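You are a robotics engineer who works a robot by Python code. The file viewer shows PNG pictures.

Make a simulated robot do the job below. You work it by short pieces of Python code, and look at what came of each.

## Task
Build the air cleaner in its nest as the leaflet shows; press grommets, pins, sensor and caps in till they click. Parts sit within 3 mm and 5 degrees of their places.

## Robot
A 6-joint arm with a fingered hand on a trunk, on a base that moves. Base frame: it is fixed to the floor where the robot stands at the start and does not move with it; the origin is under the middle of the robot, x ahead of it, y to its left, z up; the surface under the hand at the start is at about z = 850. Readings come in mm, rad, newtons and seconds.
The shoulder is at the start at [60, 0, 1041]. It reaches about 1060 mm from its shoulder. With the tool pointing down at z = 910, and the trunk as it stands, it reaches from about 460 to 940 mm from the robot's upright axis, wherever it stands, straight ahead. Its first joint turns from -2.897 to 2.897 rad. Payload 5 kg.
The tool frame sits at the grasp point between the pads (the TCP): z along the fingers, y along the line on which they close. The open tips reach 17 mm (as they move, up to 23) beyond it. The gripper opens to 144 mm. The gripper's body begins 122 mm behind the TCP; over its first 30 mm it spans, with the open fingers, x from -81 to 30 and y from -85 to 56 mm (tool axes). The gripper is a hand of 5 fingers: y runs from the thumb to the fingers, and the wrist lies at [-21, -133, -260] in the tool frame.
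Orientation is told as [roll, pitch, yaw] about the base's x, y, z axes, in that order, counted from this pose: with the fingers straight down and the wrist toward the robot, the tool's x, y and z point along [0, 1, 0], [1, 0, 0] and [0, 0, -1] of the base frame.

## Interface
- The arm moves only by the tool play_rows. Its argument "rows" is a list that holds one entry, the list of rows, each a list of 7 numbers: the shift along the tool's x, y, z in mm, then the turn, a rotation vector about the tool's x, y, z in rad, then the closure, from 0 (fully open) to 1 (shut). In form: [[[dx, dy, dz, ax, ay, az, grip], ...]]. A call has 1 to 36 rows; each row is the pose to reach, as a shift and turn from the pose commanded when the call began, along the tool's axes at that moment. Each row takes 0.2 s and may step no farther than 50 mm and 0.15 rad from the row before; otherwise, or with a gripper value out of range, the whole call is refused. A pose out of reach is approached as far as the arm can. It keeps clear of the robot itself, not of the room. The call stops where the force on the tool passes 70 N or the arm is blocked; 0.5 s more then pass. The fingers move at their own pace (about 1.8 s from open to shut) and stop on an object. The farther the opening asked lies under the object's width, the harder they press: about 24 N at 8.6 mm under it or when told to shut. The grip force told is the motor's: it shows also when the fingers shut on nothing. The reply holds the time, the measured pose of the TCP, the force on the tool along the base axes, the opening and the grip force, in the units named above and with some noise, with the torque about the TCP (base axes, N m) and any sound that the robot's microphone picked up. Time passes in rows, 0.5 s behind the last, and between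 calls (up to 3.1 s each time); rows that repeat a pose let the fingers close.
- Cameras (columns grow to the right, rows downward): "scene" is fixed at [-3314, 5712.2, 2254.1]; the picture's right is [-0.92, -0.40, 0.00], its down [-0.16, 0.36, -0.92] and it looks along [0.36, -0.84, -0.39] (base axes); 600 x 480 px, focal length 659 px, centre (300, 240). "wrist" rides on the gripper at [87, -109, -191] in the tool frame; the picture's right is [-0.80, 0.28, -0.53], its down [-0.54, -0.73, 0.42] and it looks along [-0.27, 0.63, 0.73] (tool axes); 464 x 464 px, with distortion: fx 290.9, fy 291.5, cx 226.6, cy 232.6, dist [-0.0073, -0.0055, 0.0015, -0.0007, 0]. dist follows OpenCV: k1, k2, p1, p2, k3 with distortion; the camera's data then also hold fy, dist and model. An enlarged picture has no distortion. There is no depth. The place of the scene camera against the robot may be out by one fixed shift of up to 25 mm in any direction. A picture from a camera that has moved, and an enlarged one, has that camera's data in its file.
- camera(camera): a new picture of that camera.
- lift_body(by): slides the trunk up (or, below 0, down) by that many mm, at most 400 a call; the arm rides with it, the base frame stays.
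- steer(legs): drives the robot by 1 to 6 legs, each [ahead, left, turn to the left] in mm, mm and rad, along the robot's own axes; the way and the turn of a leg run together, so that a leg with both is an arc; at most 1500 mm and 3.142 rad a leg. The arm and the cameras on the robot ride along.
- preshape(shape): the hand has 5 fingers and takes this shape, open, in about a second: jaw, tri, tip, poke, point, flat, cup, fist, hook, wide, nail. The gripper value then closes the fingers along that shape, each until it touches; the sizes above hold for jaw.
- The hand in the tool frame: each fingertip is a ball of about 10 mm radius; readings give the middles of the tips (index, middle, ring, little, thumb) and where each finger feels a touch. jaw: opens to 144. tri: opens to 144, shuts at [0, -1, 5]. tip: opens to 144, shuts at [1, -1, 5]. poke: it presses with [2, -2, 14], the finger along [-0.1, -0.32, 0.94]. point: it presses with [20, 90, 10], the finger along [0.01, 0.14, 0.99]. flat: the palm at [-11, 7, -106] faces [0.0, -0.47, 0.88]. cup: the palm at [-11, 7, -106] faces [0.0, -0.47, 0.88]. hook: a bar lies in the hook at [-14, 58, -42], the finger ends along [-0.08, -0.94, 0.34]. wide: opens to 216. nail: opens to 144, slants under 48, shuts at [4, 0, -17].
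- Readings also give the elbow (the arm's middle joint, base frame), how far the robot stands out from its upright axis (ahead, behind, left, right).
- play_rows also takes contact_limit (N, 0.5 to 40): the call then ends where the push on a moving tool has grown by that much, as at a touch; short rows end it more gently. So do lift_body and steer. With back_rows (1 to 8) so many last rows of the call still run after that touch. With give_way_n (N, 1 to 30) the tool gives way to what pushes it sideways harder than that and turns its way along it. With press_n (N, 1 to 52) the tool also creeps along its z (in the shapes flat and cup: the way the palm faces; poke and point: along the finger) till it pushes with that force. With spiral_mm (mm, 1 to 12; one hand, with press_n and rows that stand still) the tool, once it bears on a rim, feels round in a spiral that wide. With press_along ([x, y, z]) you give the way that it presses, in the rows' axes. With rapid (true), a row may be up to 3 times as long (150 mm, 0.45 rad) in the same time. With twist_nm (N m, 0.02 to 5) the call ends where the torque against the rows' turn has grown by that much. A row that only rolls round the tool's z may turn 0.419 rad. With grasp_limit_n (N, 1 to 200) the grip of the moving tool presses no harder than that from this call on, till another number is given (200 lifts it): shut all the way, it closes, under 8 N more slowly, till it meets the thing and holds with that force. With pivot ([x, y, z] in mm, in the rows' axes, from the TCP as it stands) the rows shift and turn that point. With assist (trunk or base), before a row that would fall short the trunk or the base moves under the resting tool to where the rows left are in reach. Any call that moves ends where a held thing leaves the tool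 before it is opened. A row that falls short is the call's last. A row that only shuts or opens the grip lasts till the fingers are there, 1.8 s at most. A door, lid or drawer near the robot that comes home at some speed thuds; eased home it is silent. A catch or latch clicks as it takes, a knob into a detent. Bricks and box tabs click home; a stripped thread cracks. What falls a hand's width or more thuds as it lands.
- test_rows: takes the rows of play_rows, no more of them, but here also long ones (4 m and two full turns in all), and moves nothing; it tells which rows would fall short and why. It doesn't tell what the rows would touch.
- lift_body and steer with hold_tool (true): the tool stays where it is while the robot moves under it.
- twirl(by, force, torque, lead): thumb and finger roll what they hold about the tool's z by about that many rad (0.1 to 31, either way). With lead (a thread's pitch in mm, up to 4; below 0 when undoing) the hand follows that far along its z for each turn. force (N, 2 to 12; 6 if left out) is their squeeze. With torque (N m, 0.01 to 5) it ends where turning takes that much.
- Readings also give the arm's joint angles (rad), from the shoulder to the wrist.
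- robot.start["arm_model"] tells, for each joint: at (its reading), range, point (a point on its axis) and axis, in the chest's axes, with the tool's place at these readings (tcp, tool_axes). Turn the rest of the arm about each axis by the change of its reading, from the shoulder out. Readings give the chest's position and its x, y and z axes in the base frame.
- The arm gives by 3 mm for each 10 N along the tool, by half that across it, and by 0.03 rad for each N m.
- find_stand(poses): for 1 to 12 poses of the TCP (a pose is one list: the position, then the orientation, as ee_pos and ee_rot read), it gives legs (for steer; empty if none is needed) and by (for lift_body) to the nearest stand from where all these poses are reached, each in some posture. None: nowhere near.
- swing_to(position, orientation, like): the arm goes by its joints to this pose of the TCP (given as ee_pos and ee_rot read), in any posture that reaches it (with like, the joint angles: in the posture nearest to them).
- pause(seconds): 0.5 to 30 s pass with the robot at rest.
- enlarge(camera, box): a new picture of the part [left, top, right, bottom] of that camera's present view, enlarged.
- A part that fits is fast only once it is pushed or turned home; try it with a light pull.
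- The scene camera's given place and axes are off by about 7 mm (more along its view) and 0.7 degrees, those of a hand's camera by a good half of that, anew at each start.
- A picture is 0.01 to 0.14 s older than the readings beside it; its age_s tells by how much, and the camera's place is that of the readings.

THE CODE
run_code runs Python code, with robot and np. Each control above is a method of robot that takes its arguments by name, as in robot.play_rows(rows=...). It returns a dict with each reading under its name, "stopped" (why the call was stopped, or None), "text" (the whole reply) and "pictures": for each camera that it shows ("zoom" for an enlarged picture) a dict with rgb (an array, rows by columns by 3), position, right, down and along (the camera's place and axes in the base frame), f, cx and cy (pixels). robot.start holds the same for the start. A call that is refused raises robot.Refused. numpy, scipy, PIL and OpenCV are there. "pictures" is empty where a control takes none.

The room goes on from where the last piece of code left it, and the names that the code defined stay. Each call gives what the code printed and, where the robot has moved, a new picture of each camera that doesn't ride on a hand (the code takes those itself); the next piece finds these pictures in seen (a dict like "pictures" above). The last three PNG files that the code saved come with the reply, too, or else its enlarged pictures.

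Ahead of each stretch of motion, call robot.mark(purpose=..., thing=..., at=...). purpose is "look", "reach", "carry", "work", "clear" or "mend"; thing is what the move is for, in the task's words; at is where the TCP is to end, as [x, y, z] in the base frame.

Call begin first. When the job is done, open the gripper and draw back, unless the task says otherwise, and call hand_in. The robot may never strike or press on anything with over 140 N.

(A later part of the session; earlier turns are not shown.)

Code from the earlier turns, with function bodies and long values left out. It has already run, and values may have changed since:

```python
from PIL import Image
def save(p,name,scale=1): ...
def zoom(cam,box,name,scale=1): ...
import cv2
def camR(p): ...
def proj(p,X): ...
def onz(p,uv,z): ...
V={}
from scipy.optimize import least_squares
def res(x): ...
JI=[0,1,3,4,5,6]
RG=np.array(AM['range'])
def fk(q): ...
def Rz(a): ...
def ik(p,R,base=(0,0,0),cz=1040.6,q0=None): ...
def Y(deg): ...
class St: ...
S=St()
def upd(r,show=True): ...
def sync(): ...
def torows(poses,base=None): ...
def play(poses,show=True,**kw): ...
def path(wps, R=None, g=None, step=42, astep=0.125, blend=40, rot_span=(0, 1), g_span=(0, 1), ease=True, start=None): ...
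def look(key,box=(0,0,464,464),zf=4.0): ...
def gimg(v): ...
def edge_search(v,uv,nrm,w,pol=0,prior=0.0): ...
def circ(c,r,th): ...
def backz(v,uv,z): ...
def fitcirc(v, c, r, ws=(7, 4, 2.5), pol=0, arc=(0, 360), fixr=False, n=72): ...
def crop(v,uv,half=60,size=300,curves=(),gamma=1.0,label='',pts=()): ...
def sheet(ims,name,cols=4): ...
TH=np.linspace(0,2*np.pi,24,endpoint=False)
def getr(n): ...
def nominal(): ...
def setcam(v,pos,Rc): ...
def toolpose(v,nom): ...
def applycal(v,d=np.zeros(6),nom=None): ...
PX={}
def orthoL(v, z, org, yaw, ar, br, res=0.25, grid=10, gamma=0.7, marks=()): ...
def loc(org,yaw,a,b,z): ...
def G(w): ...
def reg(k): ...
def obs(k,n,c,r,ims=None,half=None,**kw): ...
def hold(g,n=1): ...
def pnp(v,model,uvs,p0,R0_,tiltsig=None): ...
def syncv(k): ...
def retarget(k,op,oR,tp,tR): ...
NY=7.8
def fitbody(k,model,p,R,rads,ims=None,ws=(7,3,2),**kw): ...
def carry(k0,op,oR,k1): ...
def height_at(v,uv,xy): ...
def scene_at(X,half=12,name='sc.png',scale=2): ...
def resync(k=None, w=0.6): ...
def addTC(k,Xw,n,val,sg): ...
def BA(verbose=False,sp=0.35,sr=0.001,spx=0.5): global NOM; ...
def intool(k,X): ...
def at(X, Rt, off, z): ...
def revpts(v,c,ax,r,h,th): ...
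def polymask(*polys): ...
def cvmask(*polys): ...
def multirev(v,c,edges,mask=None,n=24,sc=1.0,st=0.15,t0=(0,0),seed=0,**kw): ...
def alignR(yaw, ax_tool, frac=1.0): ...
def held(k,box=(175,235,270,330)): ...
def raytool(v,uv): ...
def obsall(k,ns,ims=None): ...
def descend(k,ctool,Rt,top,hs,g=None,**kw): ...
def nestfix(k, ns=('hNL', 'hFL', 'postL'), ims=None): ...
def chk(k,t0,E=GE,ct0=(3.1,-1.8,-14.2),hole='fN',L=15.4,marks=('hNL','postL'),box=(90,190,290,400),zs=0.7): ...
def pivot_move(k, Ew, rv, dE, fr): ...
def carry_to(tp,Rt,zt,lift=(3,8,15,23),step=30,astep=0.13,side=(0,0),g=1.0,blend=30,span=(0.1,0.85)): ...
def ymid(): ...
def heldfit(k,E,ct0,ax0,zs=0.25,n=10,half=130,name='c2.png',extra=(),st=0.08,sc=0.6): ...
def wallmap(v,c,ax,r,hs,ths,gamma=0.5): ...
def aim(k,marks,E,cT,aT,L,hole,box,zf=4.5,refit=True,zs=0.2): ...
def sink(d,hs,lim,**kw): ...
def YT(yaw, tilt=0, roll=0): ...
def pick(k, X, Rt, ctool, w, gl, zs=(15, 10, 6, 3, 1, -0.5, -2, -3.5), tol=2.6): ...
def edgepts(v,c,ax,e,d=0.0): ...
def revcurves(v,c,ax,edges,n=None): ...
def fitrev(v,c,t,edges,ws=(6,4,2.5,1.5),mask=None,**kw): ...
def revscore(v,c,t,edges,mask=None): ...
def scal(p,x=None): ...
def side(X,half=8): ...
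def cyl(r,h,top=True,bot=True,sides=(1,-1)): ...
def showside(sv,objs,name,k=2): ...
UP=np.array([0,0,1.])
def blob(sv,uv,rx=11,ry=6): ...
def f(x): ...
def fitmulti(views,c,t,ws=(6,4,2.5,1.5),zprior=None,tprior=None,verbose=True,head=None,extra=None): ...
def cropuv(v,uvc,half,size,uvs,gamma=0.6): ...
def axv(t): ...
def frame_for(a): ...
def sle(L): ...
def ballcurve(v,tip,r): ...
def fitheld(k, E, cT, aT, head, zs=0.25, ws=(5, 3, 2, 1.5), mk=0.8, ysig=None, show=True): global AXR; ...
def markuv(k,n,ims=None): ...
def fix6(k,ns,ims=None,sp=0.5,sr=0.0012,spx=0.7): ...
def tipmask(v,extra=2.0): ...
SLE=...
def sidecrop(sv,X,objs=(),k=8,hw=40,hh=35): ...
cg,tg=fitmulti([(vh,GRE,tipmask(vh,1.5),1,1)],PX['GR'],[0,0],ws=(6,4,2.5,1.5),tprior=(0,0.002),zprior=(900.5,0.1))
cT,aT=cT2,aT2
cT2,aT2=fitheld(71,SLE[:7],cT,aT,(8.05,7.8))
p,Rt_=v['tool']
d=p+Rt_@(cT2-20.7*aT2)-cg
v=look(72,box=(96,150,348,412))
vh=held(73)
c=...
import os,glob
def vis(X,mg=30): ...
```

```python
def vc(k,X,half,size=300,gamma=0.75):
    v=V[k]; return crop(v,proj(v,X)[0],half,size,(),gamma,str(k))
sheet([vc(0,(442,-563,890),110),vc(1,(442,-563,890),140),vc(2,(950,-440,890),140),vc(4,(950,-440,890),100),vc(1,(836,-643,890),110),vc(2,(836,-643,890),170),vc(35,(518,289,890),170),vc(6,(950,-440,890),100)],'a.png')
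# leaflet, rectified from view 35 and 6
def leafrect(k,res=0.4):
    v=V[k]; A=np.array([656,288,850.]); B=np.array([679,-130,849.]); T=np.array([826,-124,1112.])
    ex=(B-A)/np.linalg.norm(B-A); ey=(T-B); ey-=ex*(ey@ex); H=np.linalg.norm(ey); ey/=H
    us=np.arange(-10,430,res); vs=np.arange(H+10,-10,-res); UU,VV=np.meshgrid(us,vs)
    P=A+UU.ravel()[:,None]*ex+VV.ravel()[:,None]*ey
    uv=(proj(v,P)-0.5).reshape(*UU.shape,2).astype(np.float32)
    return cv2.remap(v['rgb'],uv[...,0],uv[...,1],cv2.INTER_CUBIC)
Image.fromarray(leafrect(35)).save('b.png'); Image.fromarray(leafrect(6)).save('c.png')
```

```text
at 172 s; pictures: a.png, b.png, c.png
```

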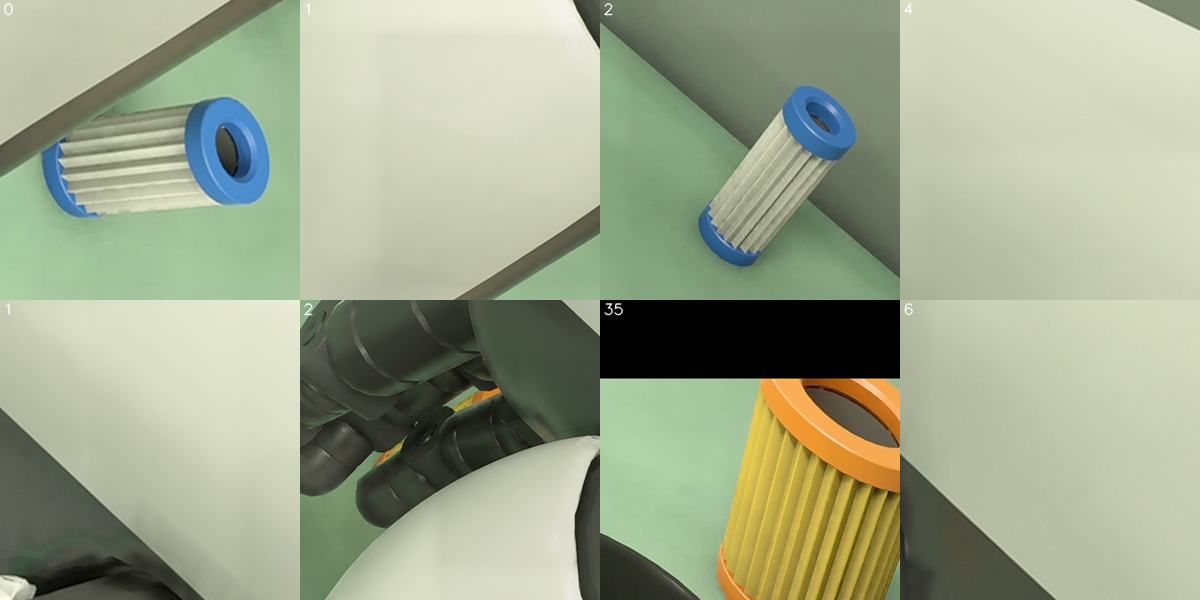

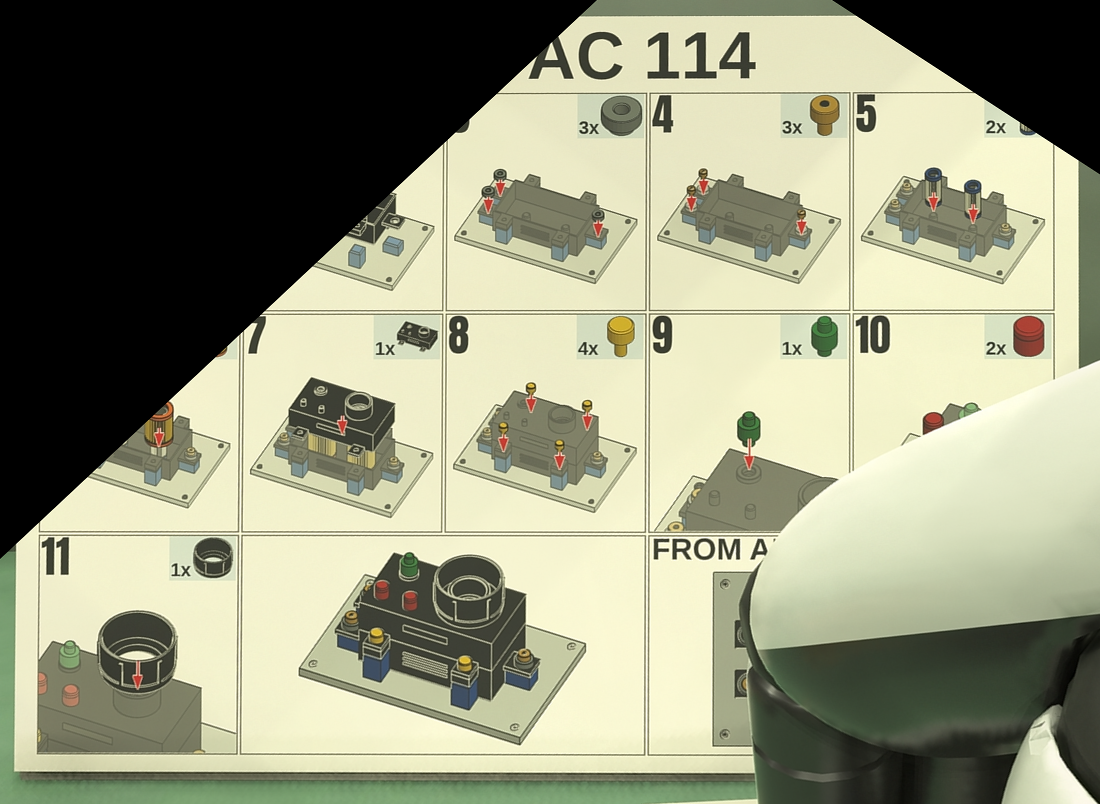

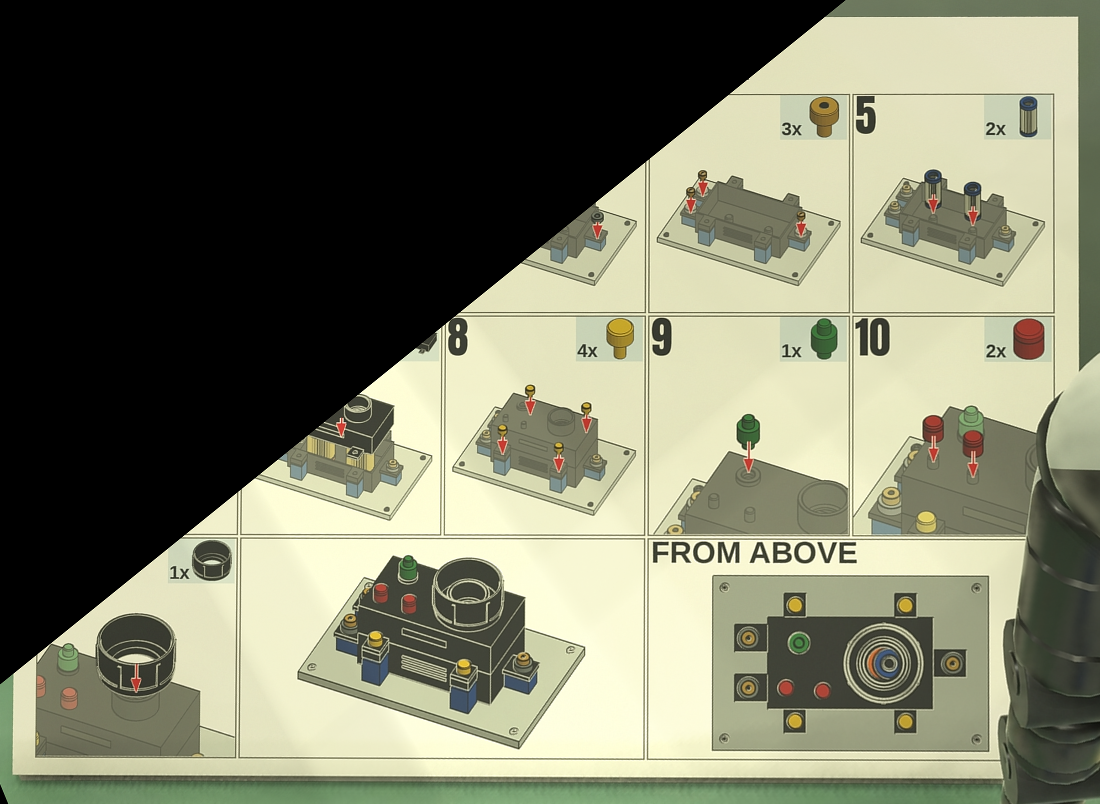

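```python
robot.mark(purpose='reach',thing='inner filter',at=[442,-563,917])
resync(72,0.5); p0=S.cp.copy(); Rt=Y(-20); t=np.array([442,-563,962.])
up=[(p0+[0,0,3],S.cR,G(25)),(p0+[0,0,10],S.cR,G(28)),(p0+[0,0,24],S.cR,G(30))]
ps=up+path([np.r_[p0[:2],962],t],R=Rt,g=G(70),step=42,blend=40,rot_span=(0.1,0.9),g_span=(0.15,1),start=up[-1])
print(len(ps),robot.test_rows(rows=[torows(ps)])['text'])
r=play(ps); r=upd(robot.preshape(shape='tri')); S.g=0
v=look(74); reg(74); save(v,'a.png',0.55)
```

```text
13 every row is in reach
fingertips at the last pose, as now bent (base frame): [[461.0, -566.0, 978.0], [430.0, -572.0, 1029.0], [418.0, -593.0, 1041.0], [411.0, -608.0, 1050.0], [421.0, -553.0, 980.0]]
ee_pos: [440.8, -563.7, 960.6] | ee_rot: [0.003, -0.004, -0.347] | wrist_force: [1.1, -0.1, -0.3] | width: 70.9 | gripper_force: 0.0 | fingertips: [[-0.3, 45.0, 4.6], [-12.7, -5.7, -67.5], [-35.6, -9.5, -78.5], [-51.5, -11.7, -88.5], [-0.5, -45.4, 2.4]] | joint angles: [0.983, 0.094, 0.0, 1.738, 0.201, 0.897, -0.974] | joints allow a turn about the tool's z of: [2.618, -1.571]
ee_pos: [440.8, -563.7, 960.6] | ee_rot: [0.003, -0.004, -0.347] | wrist_force: [-0.2, 0.5, -0.4] | width: 137.7 | gripper_force: 0.1 | fingertips: [[11.7, 80.3, 4.6], [-13.0, 72.1, 5.5], [-35.6, -9.5, -78.5], [-51.5, -11.7, -88.5], [0.1, -82.2, 3.7]] | joint angles: [0.983, 0.096, 0.0, 1.738, 0.201, 0.899, -0.974]
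at 176 s; pictures: scene, a.png
```

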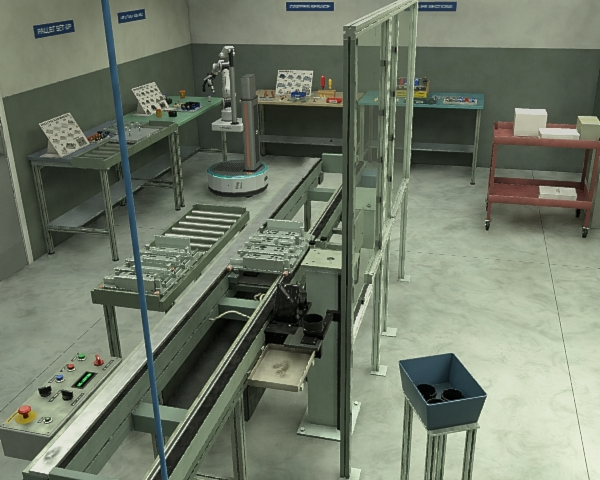

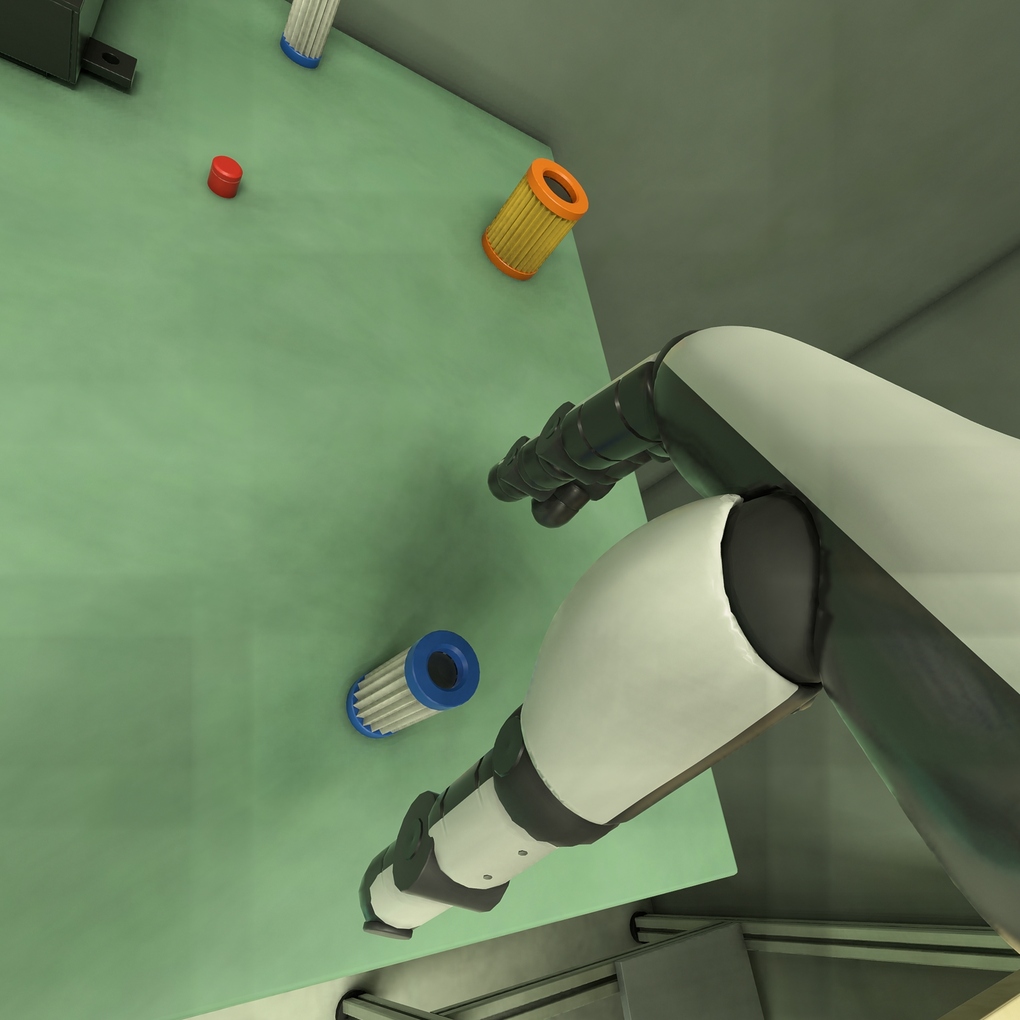

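```python
def fitpar(views,Ef,x0,ws=(8,5,3,2,1.5),prior=None,verbose=True,w0=1.0):
    # Ef(x)-> list of (centre, axis, edges); views: list of (v,mask)
    x=np.array(x0,float)
    def pts(v,x,d=0): return proj(v,np.vstack([edgepts(v,np.array(c,float),np.array(a,float),e,d) for c,a,E in Ef(x) for e in E]))
    n0=None
    for w in ws:
        D=[]
        for v,m in views:
            uv=pts(v,x); tg=pts(v,x,0.01)-uv; nr=np.c_[-tg[:,1],tg[:,0]]; nr/=np.linalg.norm(nr,axis=1)[:,None]
            E,M=edge_search(v,uv,nr,w*w0,0,0.5); ok=M>2.0
            if m is not None: ok&=~m(uv)
            D.append((E,nr,ok))
        def f(y):
            out=[]
            for (v,m),(E,nr,ok) in zip(views,D):
                e=((pts(v,y)-E)*nr).sum(1)[ok]; out.append(e/np.sqrt(np.sqrt(1+(e/0.6)**2)))
            if prior: out.append(np.atleast_1d(prior(y)))
            return np.concatenate(out)
        s=least_squares(f,x); x=s.x
    fitpar.used=[pts(v,x)[d[2]] for (v,m),d in zip(views,D)]
    if verbose: print('par',x.round(2),'med',np.median(np.abs(s.fun)).round(2))
    return x
# fixed point counts, so that radii and heights may vary in a fit
_edgepts0=edgepts
def edgepts(v,c,ax,e,d=0.0):
    if e[0]=='C': return revpts(v,c,ax,e[1],e[2],np.radians(np.linspace(e[3],e[4],e[5],endpoint=(e[4]-e[3])<360))+d)
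    return _edgepts0(v,c,ax,e,d)
v=V[74]; k_=1/0.55
top=np.array([443,670])*k_; bot=np.array([381,704])*k_
b=onz(v,bot,852); print(b,height_at(v,top,b))
Image.fromarray(crop(v,(top+bot)/2,150,900,(),0.7)).save('a.png')
```

```text
[ 441.82543863 -568.28089636  852.        ] (np.float64(917.6937887385768), np.float64(0.40525579556067814))
at 176 s; pictures: a.png
```

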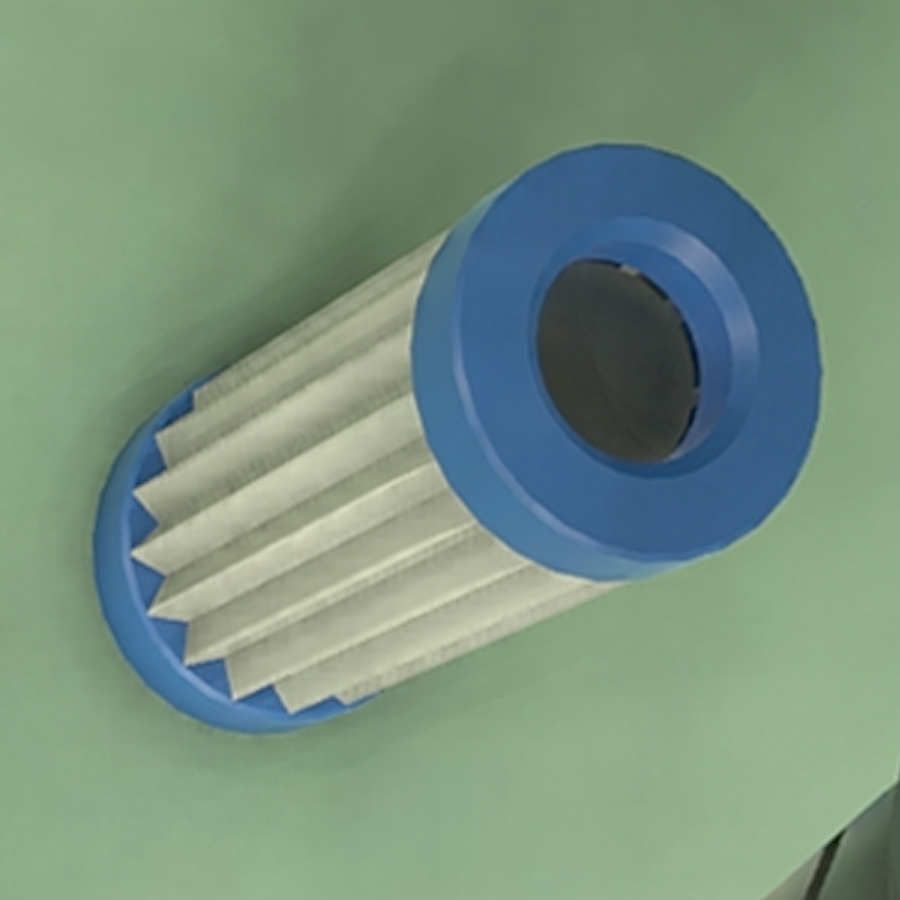

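```python
def tubeE(r,H,hc,top=True):
    return ([('C',r,-0.6,105,255,30),('C',r,-hc,-70,70,30)] if top else [])+[('C',r,-H+0.6,-75,75,30)]
def Ef(x): return [((x[0],x[1],850+x[3]),UP,tubeE(x[2],x[3],x[4]))]
v=V[74]; ims=[]
x=fitpar([(v,None)],Ef,[441.8,-568.3,16,68,8],ws=(12,8,5,3,2,1.5)); IN=x.copy()
ims.append(cropuv(v,proj(v,[x[0],x[1],885])[0],140,400,fitpar.used[0]))
print('hole',fitcirc(v,[x[0],x[1],850+x[3]-8],7.9,ws=(6,4,2),arc=(110,250)))
b=onz(v,np.array([511,252])*k_,852); print(b,height_at(v,np.array([558,187])*k_,b))
x=fitpar([(v,None)],Ef,[b[0],b[1],28,70,8],ws=(12,8,5,3,2,1.5)); OR=x.copy()
ims.append(cropuv(v,proj(v,[x[0],x[1],885])[0],140,400,fitpar.used[0]))
b=onz(v,np.array([223,185])*k_,850); print(b)
x=fitpar([(v,None)],lambda x:[((x[0],x[1],850+x[3]),UP,[('C',x[2],-1,105,255,30),('C',x[2],-x[3]+0.5,-75,75,30)])],[b[0],b[1],9.5,18],ws=(8,5,3,2,1.5)); RC=x.copy()
ims.append(cropuv(v,proj(v,[x[0],x[1],859])[0],60,400,fitpar.used[0]))
sheet(ims,'a.png',3)
b=onz(v,np.array([301,52])*k_,850); print(b)
x=fitpar([(v,None)],lambda x:[((x[0],x[1],850+IN[3]),UP,tubeE(IN[2],IN[3],8,False))],b[:2]); IN2=x.copy()
v2=V[2]; x=fitpar([(v2,None)],Ef,[*IN2,*IN[2:]],ws=(16,12,8,5,3,2,1.5)); Image.fromarray(cropuv(v2,proj(v2,[x[0],x[1],885])[0],140,400,fitpar.used[0])).save('b.png')
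```

```text
par [ 441.24 -566.9    15.9    74.19    7.46] med 0.02
hole (array([ 441.61298907, -567.52050585,  916.19047411]), np.float64(8.622263433011643), 0.0031714375398426142)
[ 841.98400086 -656.97805829  852.        ] (np.float64(922.0144804753563), np.float64(1.314813177531917))
par [ 839.29 -656.06   27.92   69.85    1.28] med 0.03
[ 757.60379742 -432.68131008  850.        ]
par [ 753.91 -432.89    8.59   18.24] med 0.04
[ 955.69965099 -455.51388826  850.        ]
par [ 951.49 -455.06] med 0.01
par [ 950.78 -455.61   15.54   74.79    8.27] med 0.01
at 176 s; pictures: a.png, b.png
```

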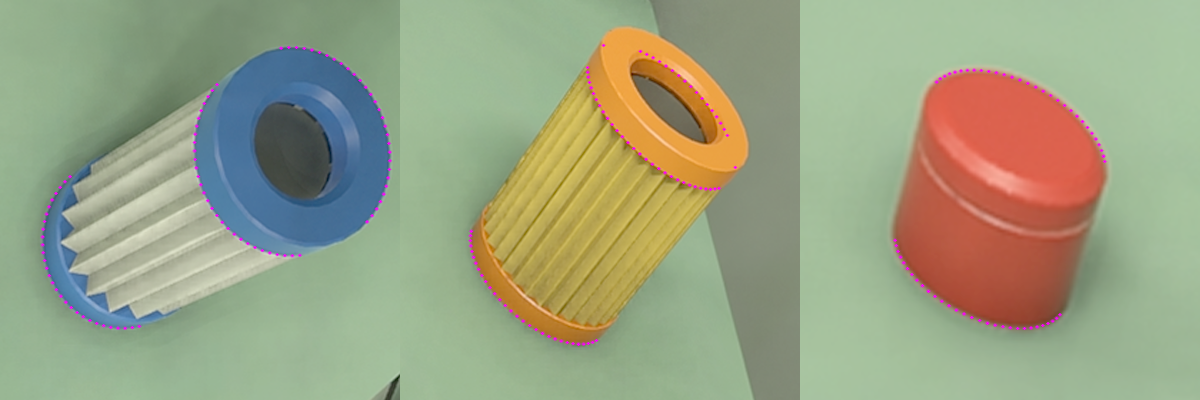

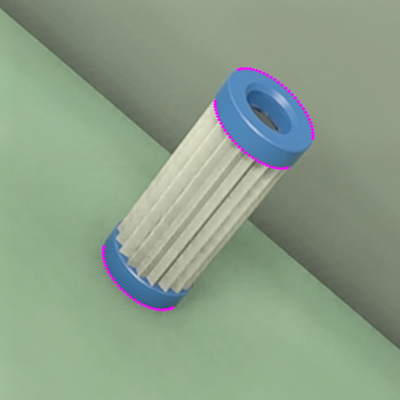

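```python
x=fitpar([(V[74],None)],Ef,[839.3,-656,28,77,8],ws=(6,4,3,2,1.5)); OR=x.copy()
PX['in1']=np.array([IN[0],IN[1],924.3]); PX['in2']=np.array([951.1,-455.3,924.3]); PX['orR']=np.array([OR[0],OR[1],850+OR[3]]); PX['redR']=np.array([753.9,-432.9,868.2])
syncv(74); Rt=Y(-20); t=PX['in1']-Rt@np.array([-0.5,-1,-6.5]); p0=S.cp.copy()
ps=[(np.r_[p0[:2]+(t-p0)[:2]*f,z],Rt,G(w)) for f,z,w in ((0.4,957,125),(0.8,948,108),(1,938,92),(1,929,77),(1,922,64),(1,t[2],56),(1,t[2],56))]
r=play(ps)
v=look(75,box=(116,180,348,412)); reg(75); save(v,'a.png')
x=fitpar([(v,None)],lambda x:[((x[0],x[1],x[2]),UP,tubeE(15.9,74.3,7.5))],PX['in1'],ws=(12,8,5,3,2,1.5)); print(intool(75,x))
```

```text
par [ 838.97 -655.94   27.69   76.67    8.07] med 0.01
ee_pos: [440.7, -565.2, 918.7] | ee_rot: [-0.001, 0.005, -0.357] | wrist_force: [-0.1, -0.3, -0.3] | width: 56.5 | gripper_force: 0.0 | fingertips: [[12.0, 37.0, 5.4], [-13.0, 36.9, 5.7], [-35.6, -10.3, -81.0], [-50.7, -12.0, -89.7], [-0.6, -39.6, 3.8]] | joint angles: [0.977, 0.126, 0.0, 1.805, 0.258, 0.791, -0.984] | joints allow a turn about the tool's z of: [2.793, -1.571]
par [ 440.84 -566.19  924.62] med 0.01
[-1.04  0.27 -5.56]
at 178 s; pictures: scene, a.png
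```

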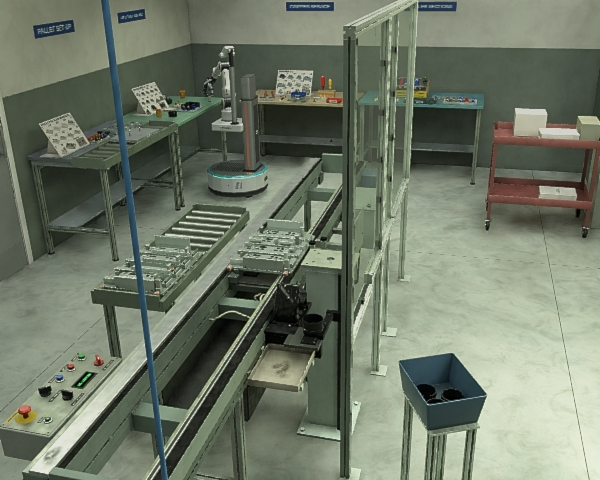

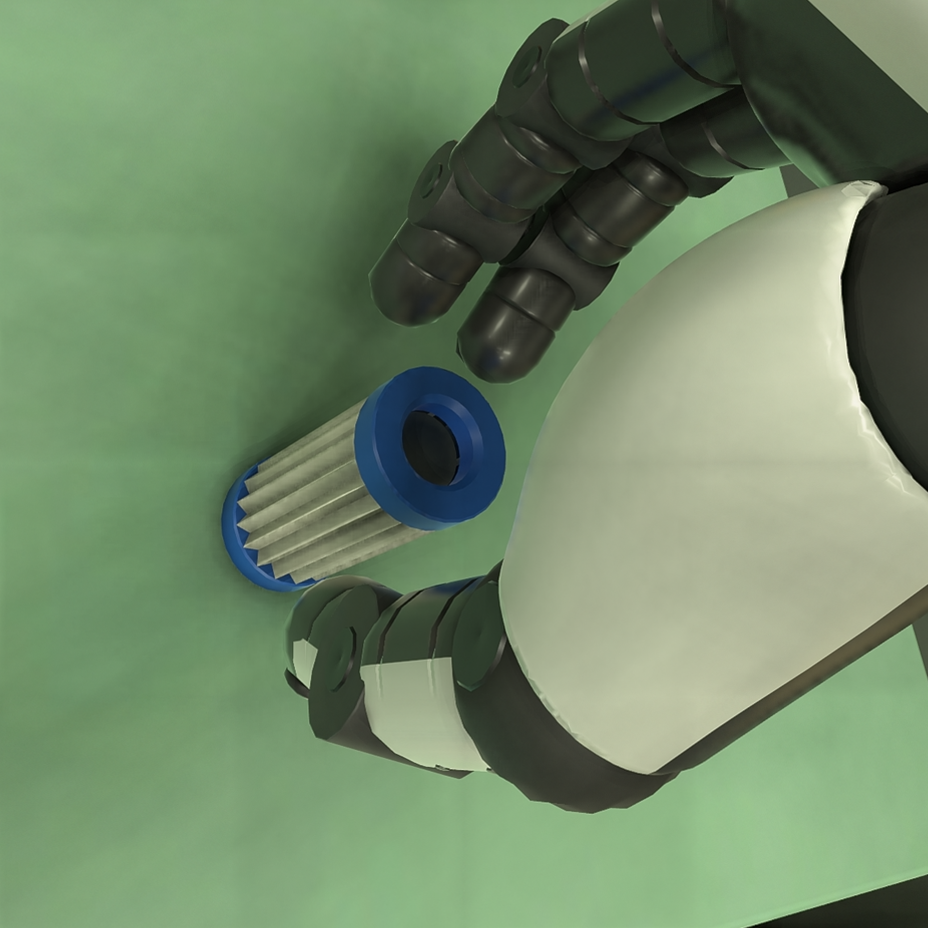

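```python
r=play(hold(1.0,2),grasp_limit_n=7.5)
v=look(76,box=(116,180,348,412)); reg(76); save(v,'a.png')
```

```text
ee_pos: [440.8, -565.2, 919.0] | ee_rot: [-0.001, 0.003, -0.357] | wrist_force: [0.7, -0.1, 0.6] | mean force: [-0.12, 0.22, 0.19] | width: 23.1 | gripper_force: 5.0 | fingertips: [[12.2, 19.2, 6.0], [-11.9, 19.1, 5.8], [-35.2, -9.9, -81.7], [-51.3, -11.9, -91.3], [-0.3, -25.1, 3.8]] | touch: [[8.3, 12.6, 6.2], [-8.7, 13.5, 5.8], -, -, [-0.3, -16.4, 4.2]] | joint angles: [0.977, 0.126, 0.0, 1.805, 0.258, 0.791, -0.984] | joints allow a turn about the tool's z of: [2.793, -1.571]
at 180 s; pictures: scene, a.png
```

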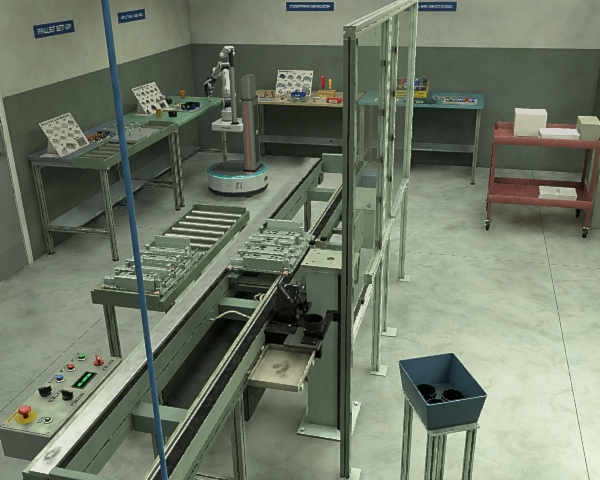

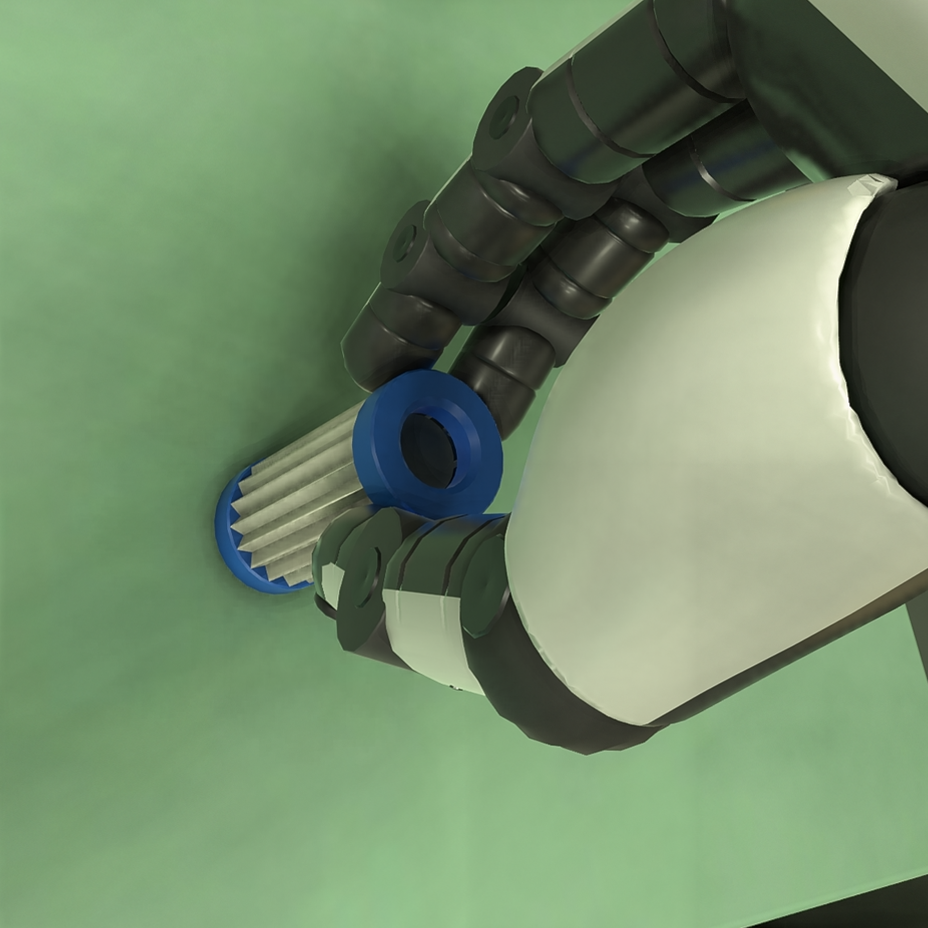

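```python
def tubefit(k,r,H,hc,cT,aT,show='c2.png',ws=(10,6,4,2.5,1.5),arcs=((105,255),(-70,10),(-75,45)),zs=None):
    v=V[k]; p,Rt=v['tool']; c0=p+Rt@cT; a0=Rt@aT
    E=[('C',r,-0.6,*arcs[0],30),('C',r,-hc,*arcs[1],20),('C',r,-H+0.6,*arcs[2],30)]
    ax=lambda x:np.r_[x[3:5],1]/np.linalg.norm(np.r_[x[3:5],1])
    d=(c0-v['position']); d/=np.linalg.norm(d)
    x=fitpar([(v,None)],lambda x:[(x[:3],ax(x),E)],np.r_[c0,a0[:2]/a0[2]],ws=ws,verbose=False,prior=(lambda y:(y[:3]-c0)@d/zs*1.5) if zs else None)
    a=ax(x)
    if show: Image.fromarray(cropuv(v,proj(v,x[:3]-a*H/2)[0],(110+3.5*r)*v['f']/1164,600,fitpar.used[0])).save(show)
    print('top',x[:3].round(2),'bottom',(x[:3]-H*a).round(2),'tilt',np.degrees(np.arcsin(a[:2])).round(1),'in tool',(Rt.T@(x[:3]-p)).round(2),(Rt.T@a).round(3))
    return Rt.T@(x[:3]-p),Rt.T@a
cT,aT=tubefit(76,15.9,74.3,7.5,np.array([-0.5,0,-5.6]),np.array([0,0,-1.]),show='b.png',zs=0.5)
Rt=alignR(0,aT); bT=cT-74.3*aT
tp=np.r_[PX['postR'][:2],930]-Rt@bT
robot.mark(purpose='carry',thing='inner filter',at=[float(tp[0]),float(tp[1]),933.])
syncv(76); p0=S.cp.copy(); up=[(p0+[0,0,h],S.cR,1.0) for h in (4,12,26)]
ps=up+path([np.r_[p0[:2],tp[2]],tp],R=Rt,step=38,blend=60,rot_span=(0.1,0.9),start=up[-1]); ps+=[ps[-1]]
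print(len(ps),robot.test_rows(rows=[torows(ps)])['text'][:60]); r=play(ps)
v=look(77,box=(76,130,348,432)); reg(77); save(v,'a.png',0.85)
```

```text
top [ 440.31 -565.77  924.93] bottom [ 440.31 -564.44  850.64] tilt [ 0. -1.] in tool [-0.85 -0.47 -5.56] [-0.019  0.003 -1.   ]
17 every row is in reach
fingertips at the last pose, as now be
ee_pos: [429.9, -192.3, 996.7] | ee_rot: [-0.017, -0.003, -0.001] | wrist_force: [0.6, -0.2, 0.2] | width: 20.9 | gripper_force: 7.6 | fingertips: [[12.2, 19.2, 6.0], [-11.9, 19.1, 5.8], [-36.1, -6.2, -93.5], [-52.1, -8.3, -100.0], [-0.3, -25.1, 3.8]] | touch: [[8.1, 12.0, 5.5], [-8.0, 12.2, 5.2], -, -, [0.1, -15.9, 3.9]] | joint angles: [0.236, -0.408, 0.0, 2.131, -0.166, 0.901, -0.384] | joints allow a turn about the tool's z of: [2.618, -1.92]
at 185 s; pictures: scene, b.png, a.png
```

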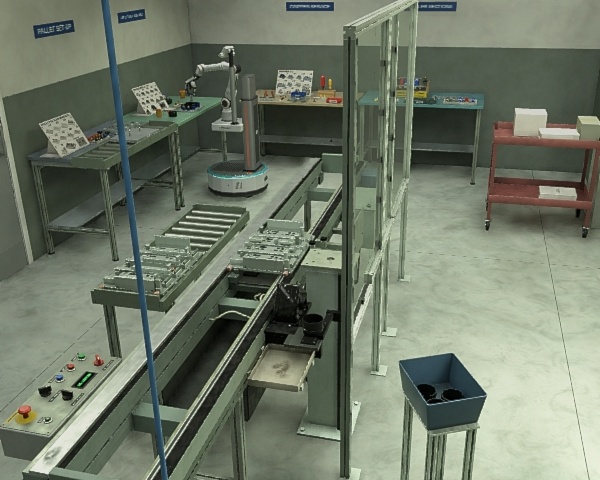

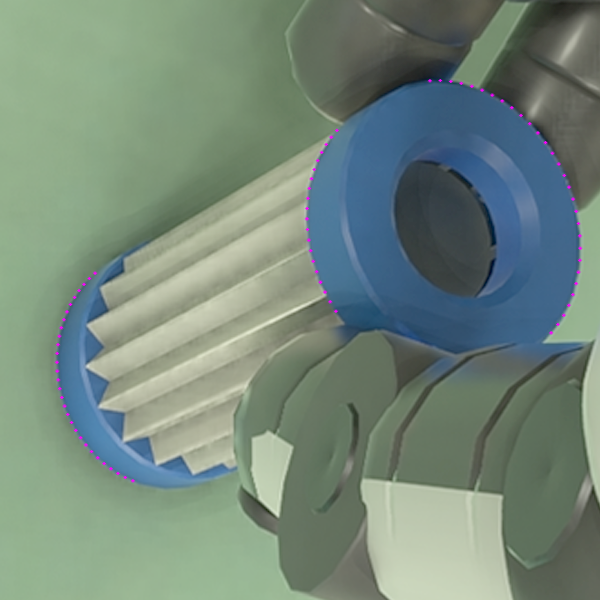

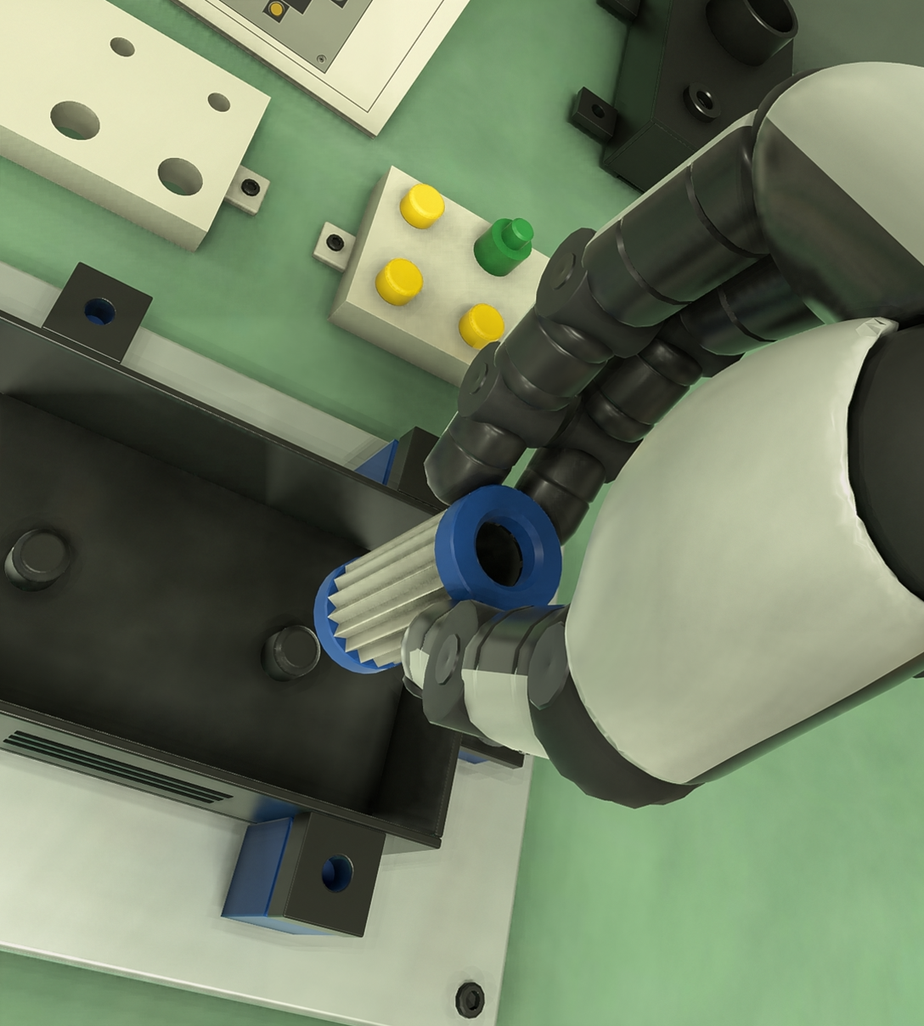

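```python
ims=[]
fix6(77,['hFL','hNR','bNR','t2','u1'],ims); v=V[77]
for n in ('postL','postR'):
    ims.append(crop(v,proj(v,PX[n])[0],50,200,[circ(PX[n],5.5,TH),circ(PX[n]-[0,0,2],7.9,TH[::3])],0.5))
sheet(ims,'a.png')
cT,aT=tubefit(77,15.9,74.3,7.5,cT,aT,zs=0.4)
```

```text
fix [ 0.63 -0.37  0.22] [-0.0002  0.001  -0.    ] px [[0.5, -0.8], [3.6, -2.4], [-0.8, 2.6], [0.2, 1.2], [-2.0, -0.0]]
top [ 429.98 -193.49 1002.58] bottom [ 429.86 -191.93  928.3 ] tilt [ 0.1 -1.2] in tool [-0.94 -0.84 -5.4 ] [-0.039  0.003 -0.999]
at 185 s; pictures: a.png, c2.png
```

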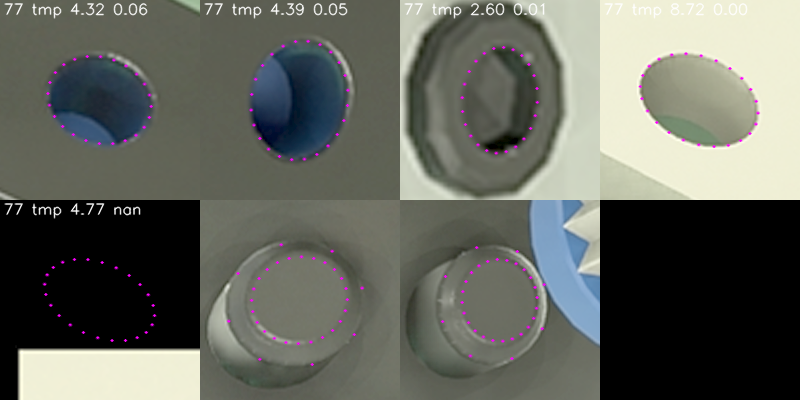

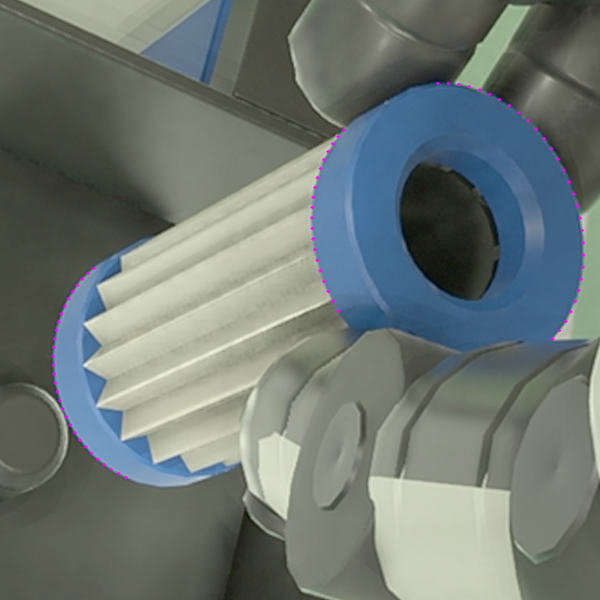

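```python
fix6(77,['hFL','bNR','t2']); cT,aT=tubefit(77,15.9,74.3,7.5,cT,aT,zs=0.4,show=None)
bT=cT-74.3*aT; Rt=alignR(0,aT); tgt=np.r_[PX['postR'][:2],879.2]
r=descend(77,bT,Rt,tgt,(42,28,14,6))
r=play([(S.cp+[0,0,-h],S.cR,1.0) for h in (4,8,12,16,19,21,23,25)],contact_limit=3)
v=look(78,box=(76,130,348,432)); reg(78); save(v,'a.png',0.7); fix6(78,['hFL','t2'])
c_,a_=tubefit(78,15.9,74.3,7.5,cT,aT,zs=0.4)
```

```text
fix [ 0.15 -0.43  0.28] [-0.0002  0.0005 -0.0012] px [[0.6, -1.7], [-0.1, 0.4], [-0.2, 0.6]]
top [ 429.49 -193.54 1002.65] bottom [ 429.42 -191.98  928.37] tilt [ 0.1 -1.2] in tool [-0.93 -0.85 -5.42] [-0.039  0.003 -0.999]
ee_pos: [431.3, -193.3, 954.7] | ee_rot: [-0.044, -0.001, 0.007] | wrist_force: [0.0, -0.1, -0.3] | width: 20.6 | gripper_force: 7.5 | fingertips: [[12.2, 19.2, 6.0], [-11.9, 19.1, 5.8], [-36.1, -6.2, -93.5], [-52.1, -8.3, -100.0], [0.4, -24.9, 4.9]] | touch: [[8.1, 12.3, 6.5], [-8.3, 13.5, 5.6], -, -, [0.3, -15.5, 4.8]] | joint angles: [0.22, -0.391, 0.0, 2.222, -0.159, 0.768, -0.335] | joints allow a turn about the tool's z of: [4.014, -1.92]
from seat [-0.5  -1.26  6.65]
ee_pos: [431.6, -193.0, 935.8] | ee_rot: [-0.039, -0.009, 0.007] | wrist_force: [-1.1, 0.6, 0.8] | width: 20.4 | gripper_force: 7.3 | fingertips: [[12.2, 19.2, 6.0], [-11.9, 19.1, 5.8], [-36.1, -6.2, -93.5], [-52.1, -8.3, -100.0], [0.4, -24.9, 4.9]] | touch: [[8.3, 12.4, 5.5], [-7.9, 13.1, 6.0], -, -, [0.2, -15.9, 4.8]] | joint angles: [0.22, -0.379, 0.0, 2.264, -0.129, 0.7, -0.323] | joints allow a turn about the tool's z of: [0.0, 0.0] | stopped in row 8: the force on the tool changed by as much as was asked; the commanded pose now lies on the row's line, as far along as the tool got
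fix [0.44 0.76 0.22] [0.     0.0005 0.0002] px [[0.2, -1.4], [-0.5, 0.6]]
top [ 431.51 -192.88  940.54] bottom [ 430.78 -192.85  866.25] tilt [ 0.6 -0. ] in tool [-0.83 -0.69 -5.51] [-0.04   0.018 -0.999]
at 188 s; pictures: scene, a.png, c2.png
```

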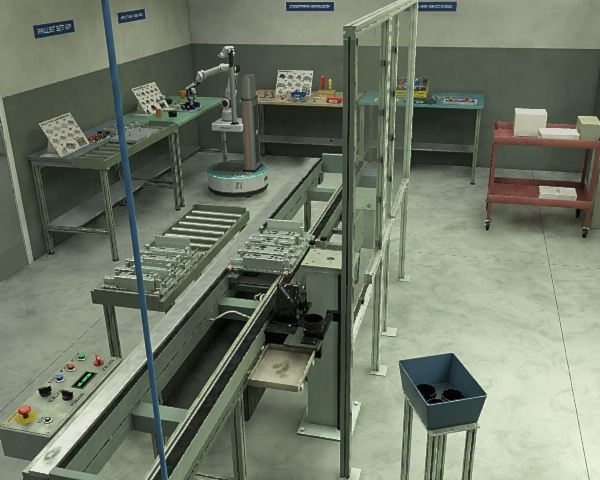

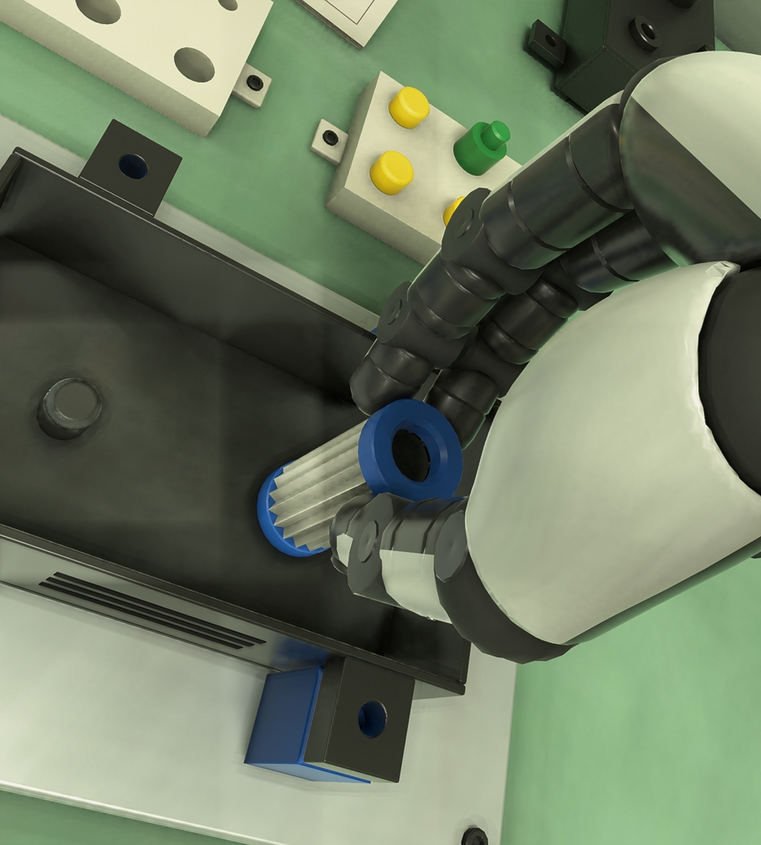

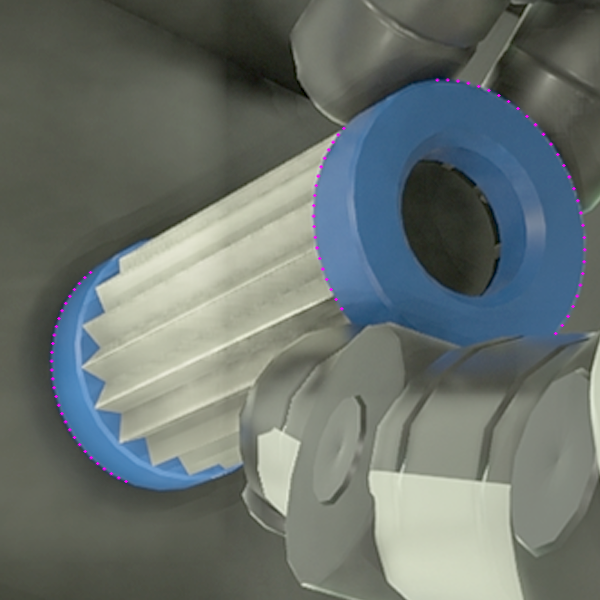

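```python
z=zoom('scene',(150,70,275,205),'a.png',1.8)
def marg(p,R,base,cz):
    best=None
    az=np.arctan2(p[1]-base[1],p[0]-base[0])-base[2]
    q0=np.array([-az,0.2,0,1.7,0,0.8,0.])
    yaw=np.arctan2(R[1,1],R[0,1])-base[2]
    for j5,j7 in ((0,-0.4),(1.0,-1.6),(-1.0,1.0),(1.5,-2.5),(-1.5,2.0)):
        q0[4],q0[6]=j5,j7
        q,e1,e2=ik(p,R,base,cz,q0)
        if q[5]<0: continue
        m=np.min(np.minimum(q[JI]-RG[JI,0],RG[JI,1]-q[JI])) if e1<0.5 and e2<0.005 else -e1/300-e2
        if best is None or m>best[0]: best=(m,q)
        if m>0.3: break
    return best or (-9,q)
POSES={'in2':((951,-455,918),Y(-5)),'in2up':((951,-455,1000),Y(-5)),'postL':((419.5,-109.4,934),Y(20)),'orR':((839,-656,920),Y(-15)),'postR':((431,-193,934),Y(10)),'orL':((518,289,920),Y(45)),
 'cov90':((845,-285,890),Y(90)),'cov0':((845,-285,890),Y(0)),'covP':((425,-151,950),Y(NY)),'covP-82':((425,-151,950),Y(NY-90)),
 'pinNR':((371,-219,920),Y(-82)),'pinNL':((355,-100,920),Y(-82)),'pinNR+':((371,-219,920),Y(98)),'pinFR':((496,-202,920),Y(-82)),'pinFR+':((496,-202,920),Y(98)),'ring':((410,214,890),Y(45))}
for base,cz in (((-68,-185,0.13),941),((40,-330,0.13),941),((70,-360,0.13),941),((70,-360,0.13),990),((60,-300,0.13),941),((60,-250,0.13),941),((60,-420,0.13),941)):
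    print(base,cz,{n:round(float(marg(np.array(p,float),R,base,cz)[0]),2) for n,(p,R) in POSES.items()})
```

```text
(-68, -185, 0.13) 941 {'in2': -0.47, 'in2up': -0.55, 'postL': 0.31, 'orR': -0.4, 'postR': 0.32, 'orL': 1.09, 'cov90': -0.56, 'cov0': 0.44, 'covP': 0.33, 'covP-82': 0.64, 'pinNR': 0.38, 'pinNL': 0.47, 'pinNR+': 0.19, 'pinFR': 0.75, 'pinFR+': 0.31, 'ring': 0.59}
(40, -330, 0.13) 941 {'in2': 0.17, 'in2up': -0.1, 'postL': 0.17, 'orR': 0.84, 'postR': 0.11, 'orL': 1.24, 'cov90': -0.11, 'cov0': 1.22, 'covP': 0.18, 'covP-82': 0.61, 'pinNR': 0.32, 'pinNL': 0.55, 'pinNR+': 0.28, 'pinFR': 0.62, 'pinFR+': 0.59, 'ring': 0.73}
(70, -360, 0.13) 941 {'in2': 0.76, 'in2up': 0.33, 'postL': 0.17, 'orR': 1.1, 'postR': 0.09, 'orL': 1.25, 'cov90': 0.17, 'cov0': 1.1, 'covP': 0.17, 'covP-82': 0.62, 'pinNR': 0.33, 'pinNL': 0.59, 'pinNR+': 0.21, 'pinFR': 0.6, 'pinFR+': 0.53, 'ring': 0.78}
(70, -360, 0.13) 990 {'in2': 0.88, 'in2up': 0.65, 'postL': 0.07, 'orR': 1.19, 'postR': -0.02, 'orL': 1.2, 'cov90': 0.51, 'cov0': 1.03, 'covP': 0.07, 'covP-82': 0.54, 'pinNR': 0.25, 'pinNL': 0.51, 'pinNR+': 0.12, 'pinFR': 0.53, 'pinFR+': 0.46, 'ring': 0.72}
(60, -300, 0.13) 941 {'in2': 0.53, 'in2up': -0.06, 'postL': 0.1, 'orR': 0.86, 'postR': 0.06, 'orL': 1.08, 'cov90': -0.06, 'cov0': 1.13, 'covP': 0.12, 'covP-82': 0.51, 'pinNR': 0.24, 'pinNL': 0.45, 'pinNR+': 0.25, 'pinFR': 0.52, 'pinFR+': 0.51, 'ring': 0.62}
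(60, -250, 0.13) 941 {'in2': 0.17, 'in2up': -0.1, 'postL': 0.06, 'orR': 0.63, 'postR': 0.05, 'orL': 0.93, 'cov90': -0.1, 'cov0': 1.14, 'covP': 0.08, 'covP-82': 0.42, 'pinNR': 0.17, 'pinNL': 0.34, 'pinNR+': 0.23, 'pinFR': 0.45, 'pinFR+': 0.38, 'ring': 0.49}
(60, -420, 0.13) 941 {'in2': 0.73, 'in2up': 0.17, 'postL': 0.28, 'orR': 1.18, 'postR': 0.18, 'orL': 0.93, 'cov90': -0.03, 'cov0': 1.17, 'covP': 0.28, 'covP-82': 0.65, 'pinNR': 0.48, 'pinNL': 0.65, 'pinNR+': 0.25, 'pinFR': 0.75, 'pinFR+': 0.58, 'ring': 0.99}
at 188 s; pictures: a.png
```

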